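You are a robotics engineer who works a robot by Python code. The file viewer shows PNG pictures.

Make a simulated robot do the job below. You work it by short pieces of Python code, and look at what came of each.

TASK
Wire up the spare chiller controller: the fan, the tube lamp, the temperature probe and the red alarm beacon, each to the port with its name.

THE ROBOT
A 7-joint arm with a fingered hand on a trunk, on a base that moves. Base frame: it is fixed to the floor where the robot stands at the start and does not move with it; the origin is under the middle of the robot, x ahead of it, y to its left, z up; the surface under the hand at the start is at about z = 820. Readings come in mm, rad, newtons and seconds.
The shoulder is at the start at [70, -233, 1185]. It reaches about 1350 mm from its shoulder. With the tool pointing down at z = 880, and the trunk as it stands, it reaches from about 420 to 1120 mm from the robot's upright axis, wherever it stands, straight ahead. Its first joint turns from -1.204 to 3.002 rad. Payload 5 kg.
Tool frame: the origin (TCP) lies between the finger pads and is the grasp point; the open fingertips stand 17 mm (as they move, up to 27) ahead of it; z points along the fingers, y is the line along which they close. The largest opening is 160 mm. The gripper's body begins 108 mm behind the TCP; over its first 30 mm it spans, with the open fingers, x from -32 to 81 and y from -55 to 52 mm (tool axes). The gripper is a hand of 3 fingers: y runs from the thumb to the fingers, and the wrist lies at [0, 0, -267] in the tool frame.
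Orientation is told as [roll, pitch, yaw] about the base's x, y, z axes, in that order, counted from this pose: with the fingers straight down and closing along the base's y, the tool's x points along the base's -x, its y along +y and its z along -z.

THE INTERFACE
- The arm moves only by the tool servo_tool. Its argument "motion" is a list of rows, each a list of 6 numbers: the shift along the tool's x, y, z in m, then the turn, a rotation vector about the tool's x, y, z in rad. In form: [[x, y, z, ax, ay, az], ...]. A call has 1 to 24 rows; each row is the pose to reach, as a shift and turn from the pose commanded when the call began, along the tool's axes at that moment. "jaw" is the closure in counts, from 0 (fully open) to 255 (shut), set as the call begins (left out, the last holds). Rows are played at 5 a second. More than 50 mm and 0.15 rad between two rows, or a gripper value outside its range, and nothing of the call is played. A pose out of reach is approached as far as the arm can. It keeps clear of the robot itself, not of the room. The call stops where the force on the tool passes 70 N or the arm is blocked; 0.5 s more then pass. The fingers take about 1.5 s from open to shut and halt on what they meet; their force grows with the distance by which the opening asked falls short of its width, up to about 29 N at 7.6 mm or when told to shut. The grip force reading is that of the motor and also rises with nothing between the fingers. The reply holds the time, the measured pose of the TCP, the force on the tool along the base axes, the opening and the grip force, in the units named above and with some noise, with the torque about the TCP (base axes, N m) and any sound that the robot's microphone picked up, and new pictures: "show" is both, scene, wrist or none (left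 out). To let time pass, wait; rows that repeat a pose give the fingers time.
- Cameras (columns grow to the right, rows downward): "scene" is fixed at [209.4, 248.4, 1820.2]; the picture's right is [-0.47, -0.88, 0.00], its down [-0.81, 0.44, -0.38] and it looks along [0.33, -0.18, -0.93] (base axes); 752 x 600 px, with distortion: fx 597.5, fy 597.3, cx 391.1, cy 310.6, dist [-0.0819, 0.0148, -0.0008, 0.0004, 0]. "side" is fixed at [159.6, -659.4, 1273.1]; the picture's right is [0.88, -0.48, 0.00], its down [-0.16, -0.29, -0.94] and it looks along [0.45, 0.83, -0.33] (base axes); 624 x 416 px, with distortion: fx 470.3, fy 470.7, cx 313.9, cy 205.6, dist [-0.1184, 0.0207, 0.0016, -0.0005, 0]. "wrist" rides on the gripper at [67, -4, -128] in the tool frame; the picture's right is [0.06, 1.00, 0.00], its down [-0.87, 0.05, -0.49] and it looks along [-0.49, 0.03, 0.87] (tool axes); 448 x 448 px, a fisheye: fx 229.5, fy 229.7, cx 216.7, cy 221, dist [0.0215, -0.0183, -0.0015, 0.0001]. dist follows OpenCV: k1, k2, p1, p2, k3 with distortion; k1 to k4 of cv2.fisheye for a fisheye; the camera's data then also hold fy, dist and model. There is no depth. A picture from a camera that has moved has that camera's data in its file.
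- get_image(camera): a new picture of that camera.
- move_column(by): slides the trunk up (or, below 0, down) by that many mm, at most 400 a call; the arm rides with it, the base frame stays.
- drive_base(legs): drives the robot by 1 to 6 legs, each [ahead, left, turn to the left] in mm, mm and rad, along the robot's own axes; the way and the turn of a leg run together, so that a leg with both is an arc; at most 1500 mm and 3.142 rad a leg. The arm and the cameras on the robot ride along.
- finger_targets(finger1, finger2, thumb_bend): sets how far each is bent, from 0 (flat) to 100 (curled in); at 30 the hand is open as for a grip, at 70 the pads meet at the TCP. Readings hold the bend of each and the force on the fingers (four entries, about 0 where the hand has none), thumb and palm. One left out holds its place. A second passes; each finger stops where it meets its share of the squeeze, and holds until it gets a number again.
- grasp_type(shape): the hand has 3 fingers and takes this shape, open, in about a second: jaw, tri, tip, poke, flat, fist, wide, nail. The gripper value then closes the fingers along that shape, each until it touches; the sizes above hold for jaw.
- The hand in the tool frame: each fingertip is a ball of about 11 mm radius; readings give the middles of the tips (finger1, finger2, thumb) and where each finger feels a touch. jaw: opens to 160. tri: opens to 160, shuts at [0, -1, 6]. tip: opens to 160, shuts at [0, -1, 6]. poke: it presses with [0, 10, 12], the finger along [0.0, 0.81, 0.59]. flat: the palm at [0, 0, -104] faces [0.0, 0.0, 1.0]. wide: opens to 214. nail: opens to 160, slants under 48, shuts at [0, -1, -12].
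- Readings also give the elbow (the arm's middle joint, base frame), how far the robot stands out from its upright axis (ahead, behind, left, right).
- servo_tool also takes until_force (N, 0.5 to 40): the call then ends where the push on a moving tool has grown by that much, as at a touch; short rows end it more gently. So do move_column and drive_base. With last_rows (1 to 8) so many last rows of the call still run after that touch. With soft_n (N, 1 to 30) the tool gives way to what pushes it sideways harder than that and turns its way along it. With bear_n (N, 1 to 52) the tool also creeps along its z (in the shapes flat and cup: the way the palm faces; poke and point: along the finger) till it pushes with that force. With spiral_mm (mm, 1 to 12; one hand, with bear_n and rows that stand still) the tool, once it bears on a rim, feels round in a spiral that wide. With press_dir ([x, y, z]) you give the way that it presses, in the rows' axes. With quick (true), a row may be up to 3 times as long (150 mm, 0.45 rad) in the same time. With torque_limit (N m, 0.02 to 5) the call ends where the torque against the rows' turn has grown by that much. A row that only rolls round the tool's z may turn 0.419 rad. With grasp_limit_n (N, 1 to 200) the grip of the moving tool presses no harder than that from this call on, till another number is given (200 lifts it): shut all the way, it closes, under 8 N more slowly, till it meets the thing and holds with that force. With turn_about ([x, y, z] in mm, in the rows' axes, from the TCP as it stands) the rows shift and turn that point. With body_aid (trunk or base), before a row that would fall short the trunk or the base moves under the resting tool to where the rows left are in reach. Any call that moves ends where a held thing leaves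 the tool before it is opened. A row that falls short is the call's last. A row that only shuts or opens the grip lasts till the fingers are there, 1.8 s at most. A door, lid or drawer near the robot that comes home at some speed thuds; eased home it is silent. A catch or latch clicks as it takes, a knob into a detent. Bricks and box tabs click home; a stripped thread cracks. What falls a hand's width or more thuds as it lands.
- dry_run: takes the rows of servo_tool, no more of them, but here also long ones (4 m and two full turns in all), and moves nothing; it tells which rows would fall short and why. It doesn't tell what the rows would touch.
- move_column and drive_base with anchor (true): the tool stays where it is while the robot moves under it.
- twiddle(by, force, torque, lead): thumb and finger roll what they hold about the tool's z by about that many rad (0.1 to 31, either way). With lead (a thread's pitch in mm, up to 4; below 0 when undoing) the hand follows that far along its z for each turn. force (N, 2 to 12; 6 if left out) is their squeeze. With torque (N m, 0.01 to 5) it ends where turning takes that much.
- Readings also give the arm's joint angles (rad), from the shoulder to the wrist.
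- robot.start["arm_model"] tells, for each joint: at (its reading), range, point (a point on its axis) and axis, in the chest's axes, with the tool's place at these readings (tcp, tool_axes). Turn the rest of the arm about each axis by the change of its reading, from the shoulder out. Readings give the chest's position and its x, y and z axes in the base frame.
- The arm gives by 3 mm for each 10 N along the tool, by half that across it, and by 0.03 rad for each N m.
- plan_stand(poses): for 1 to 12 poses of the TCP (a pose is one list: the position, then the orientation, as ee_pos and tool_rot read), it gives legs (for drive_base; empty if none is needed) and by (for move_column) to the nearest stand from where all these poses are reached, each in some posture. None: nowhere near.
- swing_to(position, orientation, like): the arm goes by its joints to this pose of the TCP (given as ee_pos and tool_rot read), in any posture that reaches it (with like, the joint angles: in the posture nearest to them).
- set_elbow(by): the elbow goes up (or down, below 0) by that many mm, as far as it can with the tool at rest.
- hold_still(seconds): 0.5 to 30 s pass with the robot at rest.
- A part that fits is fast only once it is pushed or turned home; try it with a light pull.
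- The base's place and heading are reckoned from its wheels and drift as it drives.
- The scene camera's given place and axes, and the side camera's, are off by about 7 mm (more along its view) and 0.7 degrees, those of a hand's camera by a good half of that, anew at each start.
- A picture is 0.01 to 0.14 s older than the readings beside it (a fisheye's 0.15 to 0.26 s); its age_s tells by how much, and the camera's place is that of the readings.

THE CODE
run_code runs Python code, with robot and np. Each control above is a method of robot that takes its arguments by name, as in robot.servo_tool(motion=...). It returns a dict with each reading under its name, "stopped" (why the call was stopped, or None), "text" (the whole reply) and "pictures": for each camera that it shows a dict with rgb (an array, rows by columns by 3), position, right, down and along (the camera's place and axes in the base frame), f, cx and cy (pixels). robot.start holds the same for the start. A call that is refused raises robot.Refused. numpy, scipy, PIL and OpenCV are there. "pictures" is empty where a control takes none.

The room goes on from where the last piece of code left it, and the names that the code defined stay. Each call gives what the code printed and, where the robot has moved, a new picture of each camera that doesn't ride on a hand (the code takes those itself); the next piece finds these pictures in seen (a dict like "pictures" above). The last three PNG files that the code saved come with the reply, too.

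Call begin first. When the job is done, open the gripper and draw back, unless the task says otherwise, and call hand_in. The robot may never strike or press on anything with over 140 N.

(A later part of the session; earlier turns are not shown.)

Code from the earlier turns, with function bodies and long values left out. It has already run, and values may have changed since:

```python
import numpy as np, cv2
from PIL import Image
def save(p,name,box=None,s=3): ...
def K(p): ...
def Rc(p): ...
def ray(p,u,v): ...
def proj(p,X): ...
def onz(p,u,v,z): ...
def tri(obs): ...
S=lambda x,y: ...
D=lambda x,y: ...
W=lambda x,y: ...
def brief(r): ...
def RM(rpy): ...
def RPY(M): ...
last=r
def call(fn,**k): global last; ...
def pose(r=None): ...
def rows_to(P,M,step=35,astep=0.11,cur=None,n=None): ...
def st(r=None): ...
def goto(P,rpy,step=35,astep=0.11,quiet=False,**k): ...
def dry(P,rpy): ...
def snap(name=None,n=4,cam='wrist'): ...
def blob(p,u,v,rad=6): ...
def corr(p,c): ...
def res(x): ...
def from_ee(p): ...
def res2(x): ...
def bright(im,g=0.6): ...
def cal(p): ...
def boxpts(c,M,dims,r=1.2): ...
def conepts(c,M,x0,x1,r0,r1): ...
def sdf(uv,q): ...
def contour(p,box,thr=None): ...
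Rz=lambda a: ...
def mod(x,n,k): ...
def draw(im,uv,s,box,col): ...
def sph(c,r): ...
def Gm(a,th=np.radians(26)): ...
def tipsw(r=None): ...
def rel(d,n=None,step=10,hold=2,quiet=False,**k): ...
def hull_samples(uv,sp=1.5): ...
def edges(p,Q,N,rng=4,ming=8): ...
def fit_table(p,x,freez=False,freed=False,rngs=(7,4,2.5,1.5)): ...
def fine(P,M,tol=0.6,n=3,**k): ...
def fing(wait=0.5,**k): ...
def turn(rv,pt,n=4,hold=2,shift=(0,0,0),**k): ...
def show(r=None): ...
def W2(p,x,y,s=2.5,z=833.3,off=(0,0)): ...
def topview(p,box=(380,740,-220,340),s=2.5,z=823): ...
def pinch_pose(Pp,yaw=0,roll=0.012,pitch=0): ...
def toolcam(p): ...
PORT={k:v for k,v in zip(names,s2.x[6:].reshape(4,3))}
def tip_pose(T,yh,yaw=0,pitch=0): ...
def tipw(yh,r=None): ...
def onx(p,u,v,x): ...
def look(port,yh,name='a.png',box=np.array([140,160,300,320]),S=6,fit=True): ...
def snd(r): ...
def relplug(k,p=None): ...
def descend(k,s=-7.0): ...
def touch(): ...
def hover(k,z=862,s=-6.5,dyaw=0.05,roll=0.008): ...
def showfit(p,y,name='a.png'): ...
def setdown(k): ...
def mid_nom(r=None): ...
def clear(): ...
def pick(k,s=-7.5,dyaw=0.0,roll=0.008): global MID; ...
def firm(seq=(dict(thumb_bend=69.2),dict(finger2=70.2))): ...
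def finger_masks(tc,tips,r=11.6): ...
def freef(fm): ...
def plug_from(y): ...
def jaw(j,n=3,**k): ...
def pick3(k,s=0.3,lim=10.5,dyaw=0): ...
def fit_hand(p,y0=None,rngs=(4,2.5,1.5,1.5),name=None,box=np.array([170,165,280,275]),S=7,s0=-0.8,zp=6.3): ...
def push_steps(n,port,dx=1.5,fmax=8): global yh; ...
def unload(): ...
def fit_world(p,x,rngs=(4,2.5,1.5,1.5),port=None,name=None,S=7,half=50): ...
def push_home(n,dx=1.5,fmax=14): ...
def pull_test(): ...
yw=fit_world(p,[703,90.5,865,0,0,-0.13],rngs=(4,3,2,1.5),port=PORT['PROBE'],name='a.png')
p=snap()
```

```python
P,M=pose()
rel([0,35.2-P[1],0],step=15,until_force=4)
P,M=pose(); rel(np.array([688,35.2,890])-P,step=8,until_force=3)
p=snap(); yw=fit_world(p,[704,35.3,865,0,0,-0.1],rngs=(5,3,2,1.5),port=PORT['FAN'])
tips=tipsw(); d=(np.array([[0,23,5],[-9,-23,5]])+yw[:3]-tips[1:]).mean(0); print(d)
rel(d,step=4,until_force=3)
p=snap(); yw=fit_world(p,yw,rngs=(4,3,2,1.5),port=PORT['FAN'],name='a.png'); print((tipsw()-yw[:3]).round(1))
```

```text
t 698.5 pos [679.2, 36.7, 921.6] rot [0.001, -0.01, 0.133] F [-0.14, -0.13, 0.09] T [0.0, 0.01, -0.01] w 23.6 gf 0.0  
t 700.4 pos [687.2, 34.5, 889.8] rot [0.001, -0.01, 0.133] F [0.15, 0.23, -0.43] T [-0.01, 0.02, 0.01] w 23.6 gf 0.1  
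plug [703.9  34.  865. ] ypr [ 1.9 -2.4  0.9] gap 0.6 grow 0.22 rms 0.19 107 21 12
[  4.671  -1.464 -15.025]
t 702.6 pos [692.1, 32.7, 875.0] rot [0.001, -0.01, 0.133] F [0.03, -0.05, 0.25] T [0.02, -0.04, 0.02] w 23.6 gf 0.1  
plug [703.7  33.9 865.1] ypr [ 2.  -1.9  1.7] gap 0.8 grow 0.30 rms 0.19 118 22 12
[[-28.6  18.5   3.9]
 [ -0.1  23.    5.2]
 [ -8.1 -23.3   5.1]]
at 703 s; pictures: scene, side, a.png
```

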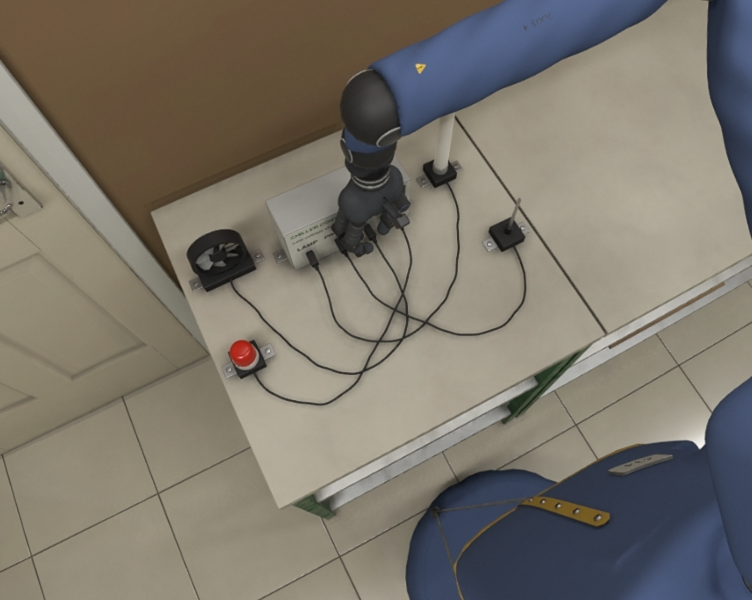

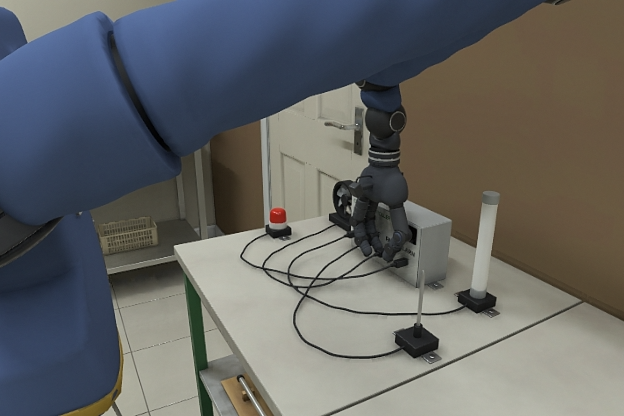

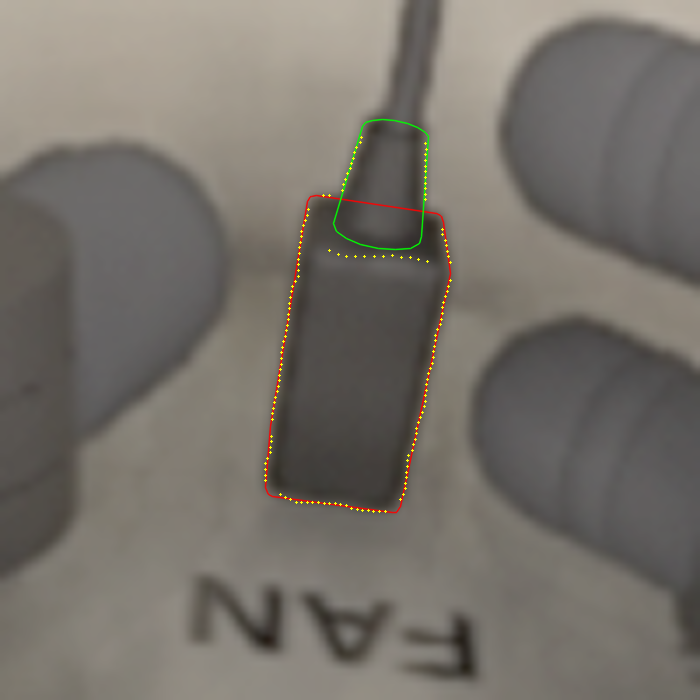

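```python
rel([0,0,-4.8],n=3,until_force=3)
jaw(255,8,grasp_limit_n=7); jaw(255,4,grasp_limit_n=12); jaw(255,4,grasp_limit_n=16)
print(push_home(5,dx=1.4,fmax=11))
a=pull_test()
jaw(219,4)
rel([-3,0,4],n=2)
p=snap(); yw=fit_world(p,yw,rngs=(4,3,2,1.5),port=PORT['FAN'],name='b.png')
rel([-15,0,60],step=15,until_force=4)
```

```text
t 704.3 pos [691.8, 33.1, 870.4] rot [0.001, -0.01, 0.133] F [-0.07, 0.08, -0.02] T [0.01, 0.03, 0.01] w 23.6 gf 0.1  
t 706.9 pos [691.7, 33.2, 870.3] rot [0.001, -0.01, 0.133] F [-0.65, 0.56, 0.08] T [0.03, 0.0, 0.01] w 8.8 gf 7.2  
  tips [[15.5, 14.0, 6.4], [-15.0, 14.8, 6.5], [0.3, -16.9, 4.3]] ff [1.7, 3.8, 0.1, 0.0, 5.7, 0.1] touch [[12.5, 5.5, 5.3], [-14.0, 6.8, 7.5], [-0.9, -5.6, 4.9]] bend [69.0, 68.0, 67.0]
t 707.8 pos [691.7, 33.2, 870.4] rot [0.001, -0.01, 0.133] F [-0.61, 0.9, 0.23] T [0.02, 0.02, 0.02] w 8.0 gf 12.1  
  tips [[15.5, 14.0, 6.4], [-15.0, 14.8, 6.5], [0.2, -16.9, 5.0]] ff [3.0, 6.5, 0.1, 0.0, 10.4, 0.1] touch [[12.3, 5.1, 5.6], [-15.1, 7.3, 8.2], [-1.1, -5.7, 4.4]] bend [69.0, 68.0, 68.0]
t 708.7 pos [691.7, 33.1, 870.3] rot [0.001, -0.01, 0.133] F [-0.49, 0.81, -0.07] T [0.03, -0.02, -0.01] w 7.4 gf 15.5  
  tips [[15.5, 14.0, 6.4], [-15.0, 14.8, 6.5], [-0.3, -15.4, 3.4]] ff [4.3, 8.5, 0.0, 0.0, 14.7, 0.1] touch [[12.7, 5.5, 6.2], [-14.9, 5.9, 6.9], [-0.8, -5.8, 3.7]] bend [69.0, 68.0, 68.0]
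t 710.0 pos [691.7, 33.6, 870.2] rot [0.002, -0.009, 0.133] F [-2.84, -0.78, 0.45] T [-0.01, -0.02, -0.02] w 7.4 gf 16.2  
  tips [[15.5, 14.0, 6.4], [-15.1, 13.5, 5.5], [-0.3, -15.4, 3.4]] ff [4.5, 7.4, 0.0, 0.1, 15.5, 0.0] touch [[12.8, 5.4, 4.6], [-14.7, 5.9, 5.2], [-1.2, -5.8, 3.9]] bend [69.0, 68.0, 68.0]
t 711.8 pos [691.9, 33.5, 870.5] rot [0.0, -0.008, 0.134] F [-4.72, -0.34, 0.31] T [-0.03, 0.0, -0.03] w 7.3 gf 16.1  
  tips [[15.5, 14.0, 6.4], [-15.1, 13.5, 5.5], [-0.5, -15.2, 5.2]] ff [4.8, 7.7, 0.0, 0.0, 15.1, 0.1] touch [[13.1, 4.7, 4.3], [-15.4, 5.6, 5.9], [-0.7, -5.6, 4.3]] bend [69.0, 68.0, 68.0]
t 713.6 pos [692.4, 32.8, 869.6] rot [0.0, -0.006, 0.134] F [-8.65, -0.76, 0.69] T [0.0, 0.01, -0.05] w 7.3 gf 15.8  
  tips [[15.5, 14.0, 6.4], [-15.1, 13.5, 5.5], [-0.2, -15.0, 4.1]] ff [5.0, 8.1, 0.0, 0.0, 15.5, 0.0] touch [[13.4, 4.8, 5.1], [-15.4, 7.2, 5.9], [-1.5, -6.3, 4.0]] bend [69.0, 68.0, 68.0]
t 715.4 pos [692.7, 32.6, 869.7] rot [0.0, -0.006, 0.136] F [-11.96, 0.04, 1.52] T [-0.02, 0.03, -0.04] w 7.3 gf 15.9  
  tips [[15.5, 14.0, 6.4], [-15.2, 13.7, 5.6], [-0.2, -15.0, 4.1]] ff [5.7, 8.4, 0.1, 0.1, 15.5, 0.1] touch [[13.7, 5.8, 4.6], [-15.2, 6.7, 6.1], [-0.9, -6.3, 3.1]] bend [69.0, 68.0, 68.0]
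False
t 717.0 pos [692.6, 32.6, 869.7] rot [0.0, -0.006, 0.136] F [-9.04, 0.38, 1.36] T [-0.01, 0.05, 0.0] w 7.3 gf 16.1  
t 718.1 pos [692.2, 32.6, 869.8] rot [0.0, -0.009, 0.134] F [-2.46, 0.99, 0.37] T [-0.02, 0.0, 0.01] w 7.3 gf 16.3  
t 719.2 pos [692.2, 32.5, 869.8] rot [0.0, -0.009, 0.134] F [-1.93, 1.61, 0.5] T [0.06, 0.01, 0.01] w 7.3 gf 15.8  
  tips [[15.5, 14.0, 6.4], [-15.2, 13.7, 5.6], [-0.2, -15.0, 4.1]] ff [4.8, 8.9, 0.0, 0.0, 14.9, 0.1] touch [[13.2, 5.4, 3.9], [-14.5, 6.6, 6.0], [-0.3, -5.8, 4.1]] bend [69.0, 68.0, 68.0]
t 720.1 pos [692.0, 32.7, 869.9] rot [0.0, -0.009, 0.134] F [1.88, 1.12, 0.57] T [0.0, -0.01, -0.01] w 7.3 gf 16.2  
[]
t 721.0 pos [691.9, 32.7, 869.9] rot [0.0, -0.009, 0.132] F [2.78, 0.3, 0.5] T [0.01, -0.05, -0.01] w 7.3 gf 15.8  
[]
t 722.6 pos [692.0, 32.6, 869.8] rot [0.001, -0.01, 0.135] F [1.11, 0.97, 0.29] T [0.02, -0.05, -0.01] w 7.3 gf 16.0  
[]
t 724.2 pos [693.1, 32.5, 870.6] rot [0.001, -0.01, 0.135] F [-0.02, 0.42, -0.02] T [0.04, -0.02, 0.01] w 23.6 gf 0.0  
  tips [[15.2, 21.4, 6.1], [-15.6, 22.2, 7.1], [0.0, -23.9, 4.9]] ff [0.0, 0.1, 0.0, 0.0, 0.0, 0.0] touch None bend [64.0, 64.0, 64.0]
t 725.1 pos [690.3, 33.6, 874.5] rot [0.001, -0.01, 0.135] F [0.19, 0.06, 0.04] T [-0.04, 0.02, 0.03] w 23.6 gf 0.1  
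plug [705.1  33.8 865.3] ypr [ 3.1 -1.3  0.6] gap -0.6 grow 0.36 rms 0.16 118 21 12
t 728.6 pos [674.8, 33.5, 933.5] rot [0.001, -0.01, 0.135] F [-0.29, -0.14, -0.05] T [-0.01, 0.01, 0.01] w 23.6 gf 0.1
at 729 s; pictures: scene, side, a.png, b.png
```

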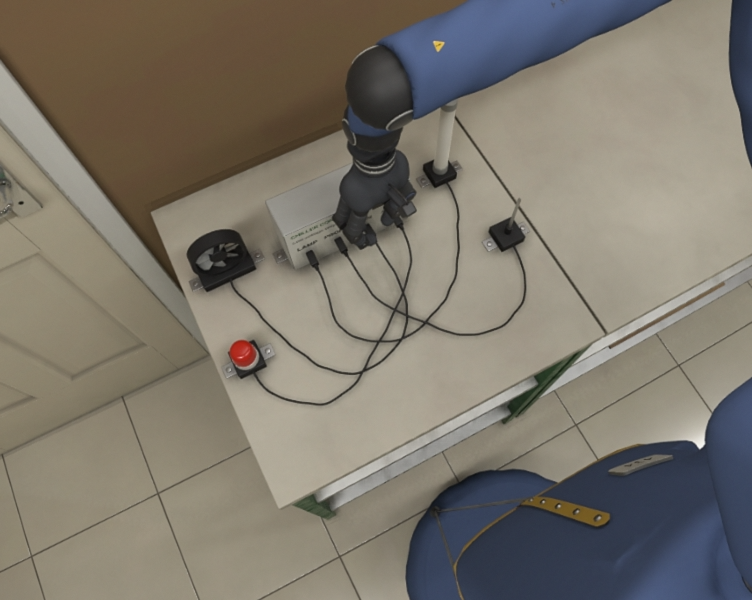

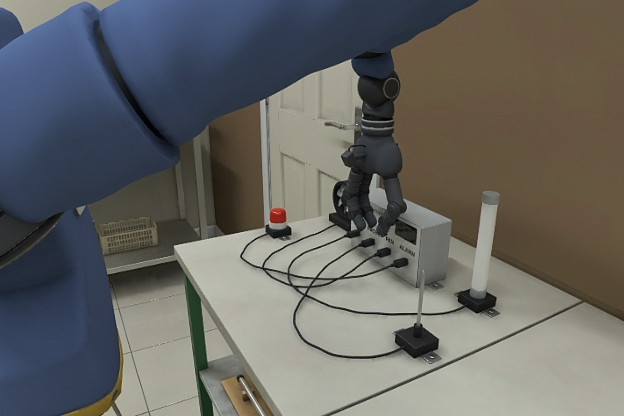

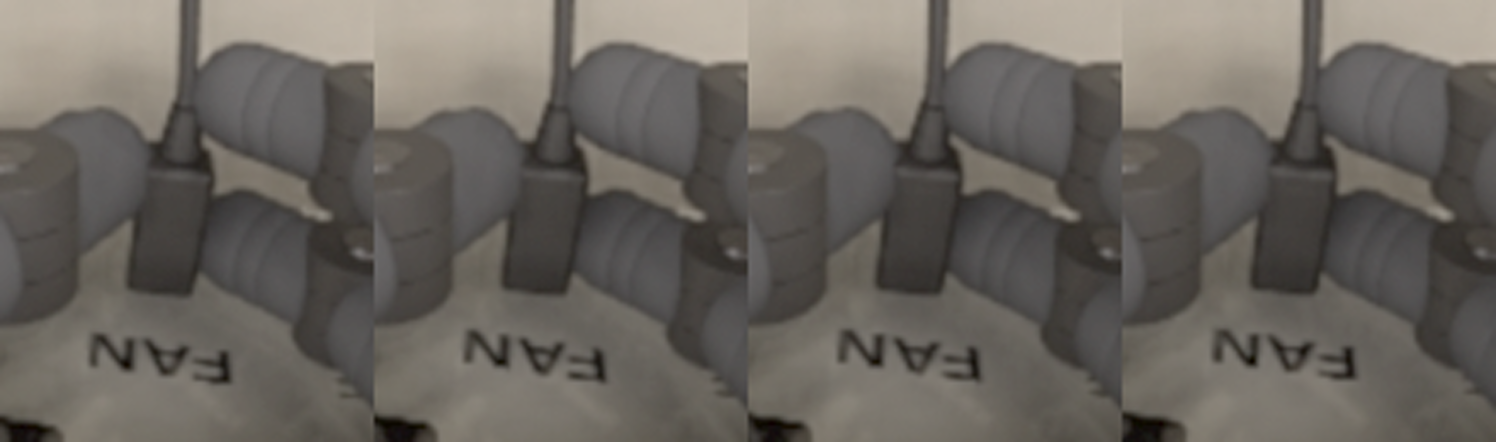

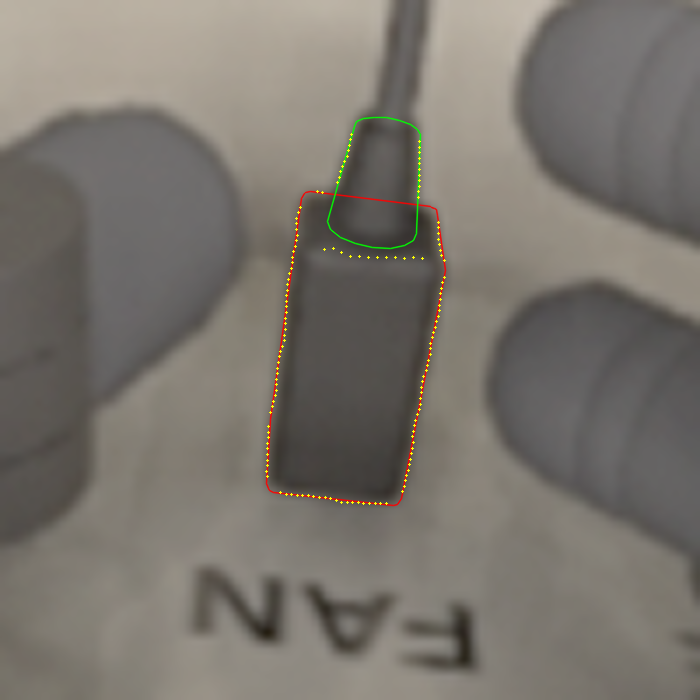

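```python
rel([-60,25,25],step=20,until_force=5)
rel([-50,0,30],step=20,until_force=5)
jaw(0,8,grasp_limit_n=200)
p=snap(n=6); save(p,'a.png',None,2)
tv=topview(cal(p),(400,780,-240,350),2.0,825); Image.fromarray(tv).save('b.png')
rel([-60,-40,90],step=25,until_force=5)
s=snap(n=6,cam='scene'); save(s,'c.png',(160,120,580,430),3)
print(last['text'])
```

```text
t 732.0 pos [614.4, 56.2, 958.1] rot [0.001, -0.01, 0.135] F [0.0, 0.05, 0.05] T [0.0, 0.01, -0.02] w 23.6 gf 0.1  
t 735.0 pos [564.6, 57.8, 989.7] rot [0.001, -0.01, 0.135] F [-0.05, 0.15, 0.04] T [-0.01, 0.0, -0.01] w 23.6 gf 0.0  
t 738.0 pos [564.7, 57.8, 989.7] rot [0.001, -0.01, 0.135] F [-0.02, -0.03, 0.1] T [0.03, -0.02, -0.02] w 159.5 gf 0.0  
  tips [[14.8, 91.5, 5.4], [-14.9, 91.5, 6.6], [-0.4, -91.1, 3.9]] ff [0.1, 0.0, 0.1, 0.1, 0.0, 0.0] touch None bend [30.0, 30.0, 28.0]
t 743.6 pos [505.6, 16.9, 1078.8] rot [0.001, -0.01, 0.135] F [-0.2, -0.15, -0.26] T [0.01, 0.0, 0.02] w 159.5 gf 0.0  
time_s: 744.1
ee_pos: [505.6, 16.8, 1078.7]
tool_rot: [0.001, -0.01, 0.135]
wrist_force: [-0.2, -0.5, 0.8]
mean force: [0.43, -0.31, 0.04]
torque: [0.0, 0.02, 0.0]
grip_width: 159.5
gripper_force: 0.1
shape: jaw
bend: [30.0, 30.0, 28.0]
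finger forces: [0.0, 0.1, 0.0, 0.0, 0.1, 0.0]
fingertips: [[14.8, 91.5, 5.4], [-14.9, 91.5, 6.6], [-0.4, -91.1, 3.9]]
joint angles: [2.295, 0.38, -1.751, 2.25, -1.208, 0.565, 1.782]
elbow: [472.7, -408.7, 1535.4]
trunk travel left (down, up): [-575.0, 365.0]
robot x, y, heading: [-0.4, -0.7, -0.002]
stands out: [575.0, 280.0, 280.0, 495.0]
chest position: [4.0, -2.7, 1184.5]
chest axes: [[1.0, 0.0, -0.0037], [0.0, 1.0, 0.0025], [0.0037, -0.0025, 1.0]]
at 744 s; pictures: scene, side, a.png, b.png, c.png
```

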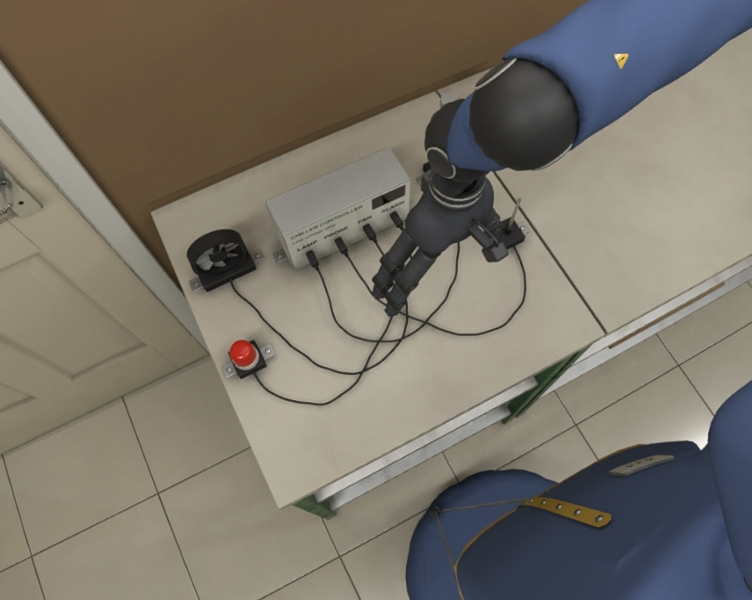

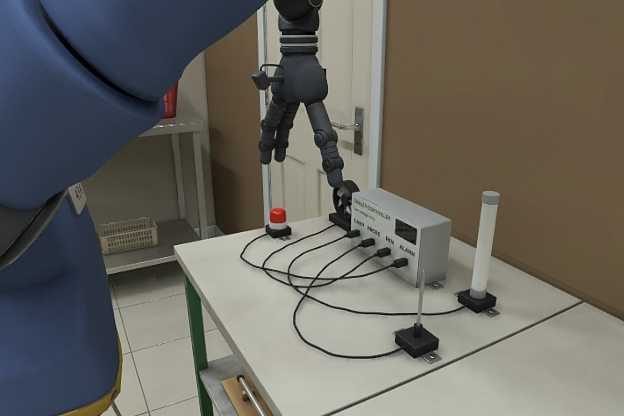

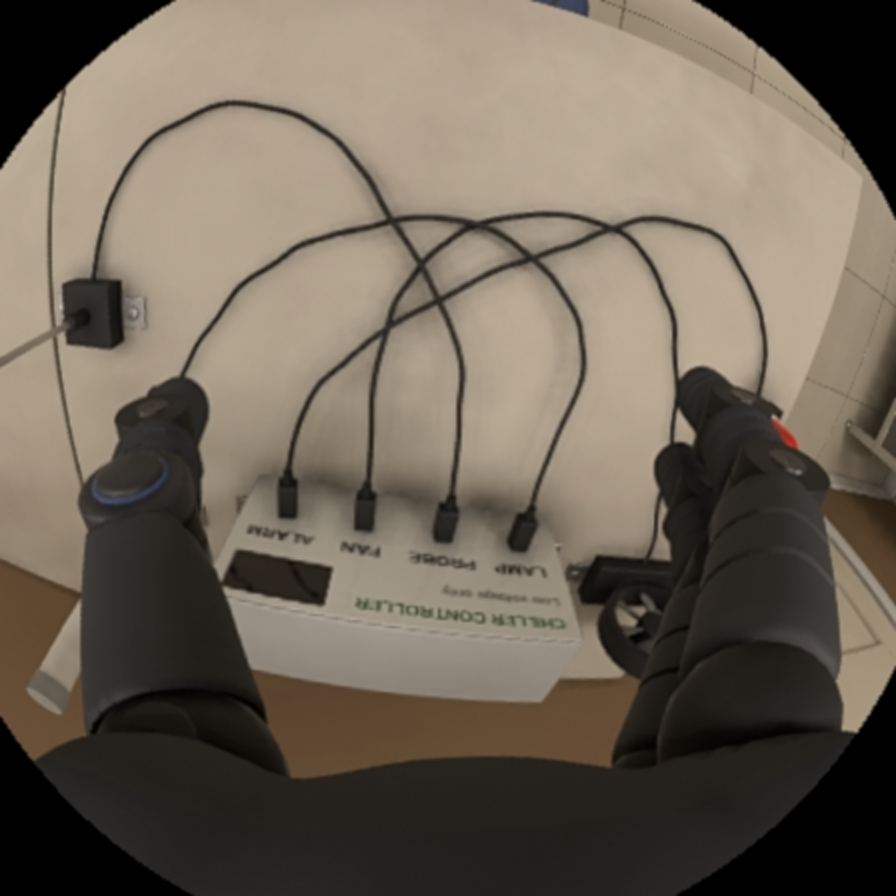

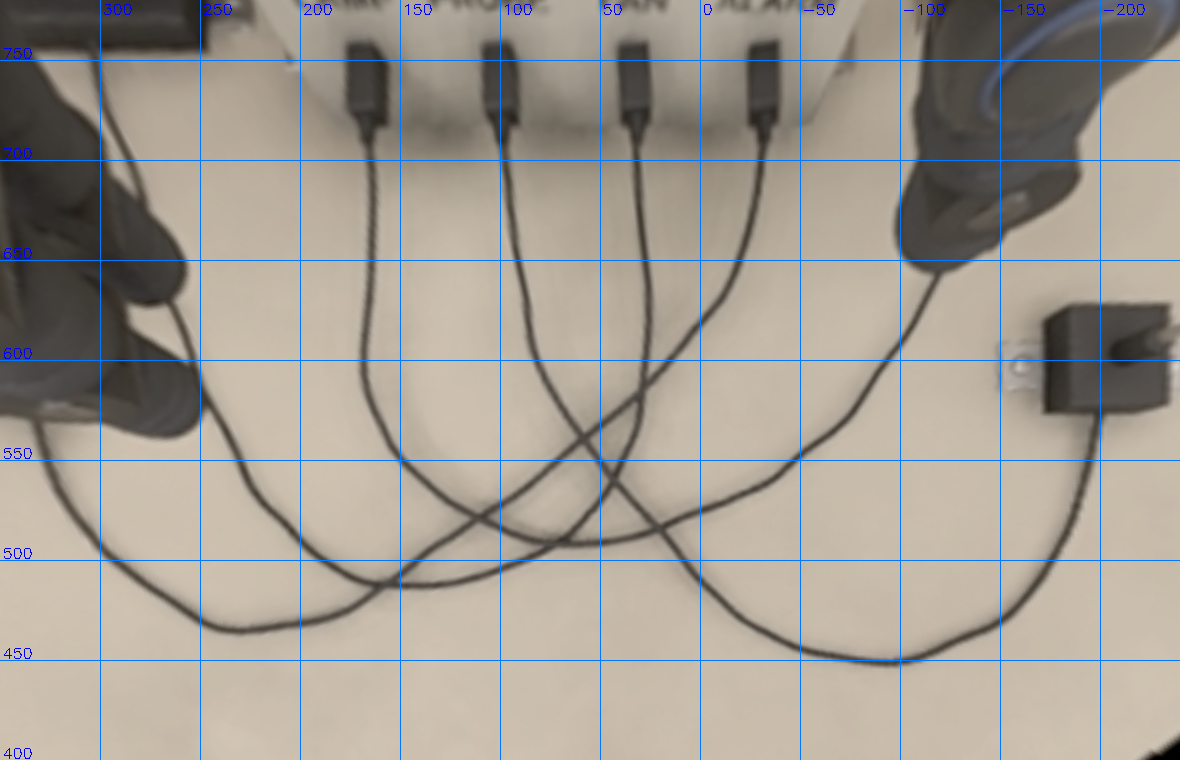

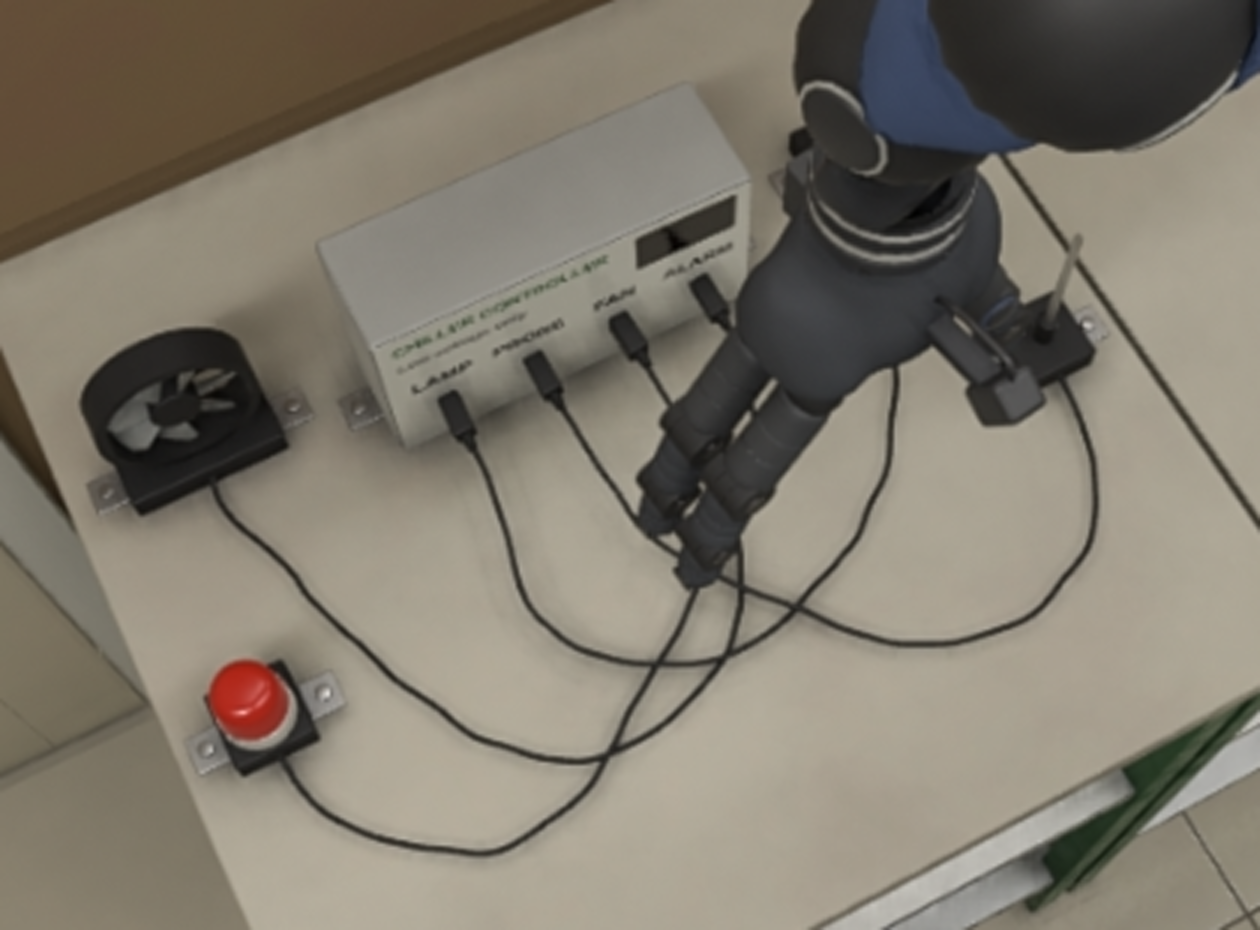

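Request:
hand_in()

```text
Handed in.
```

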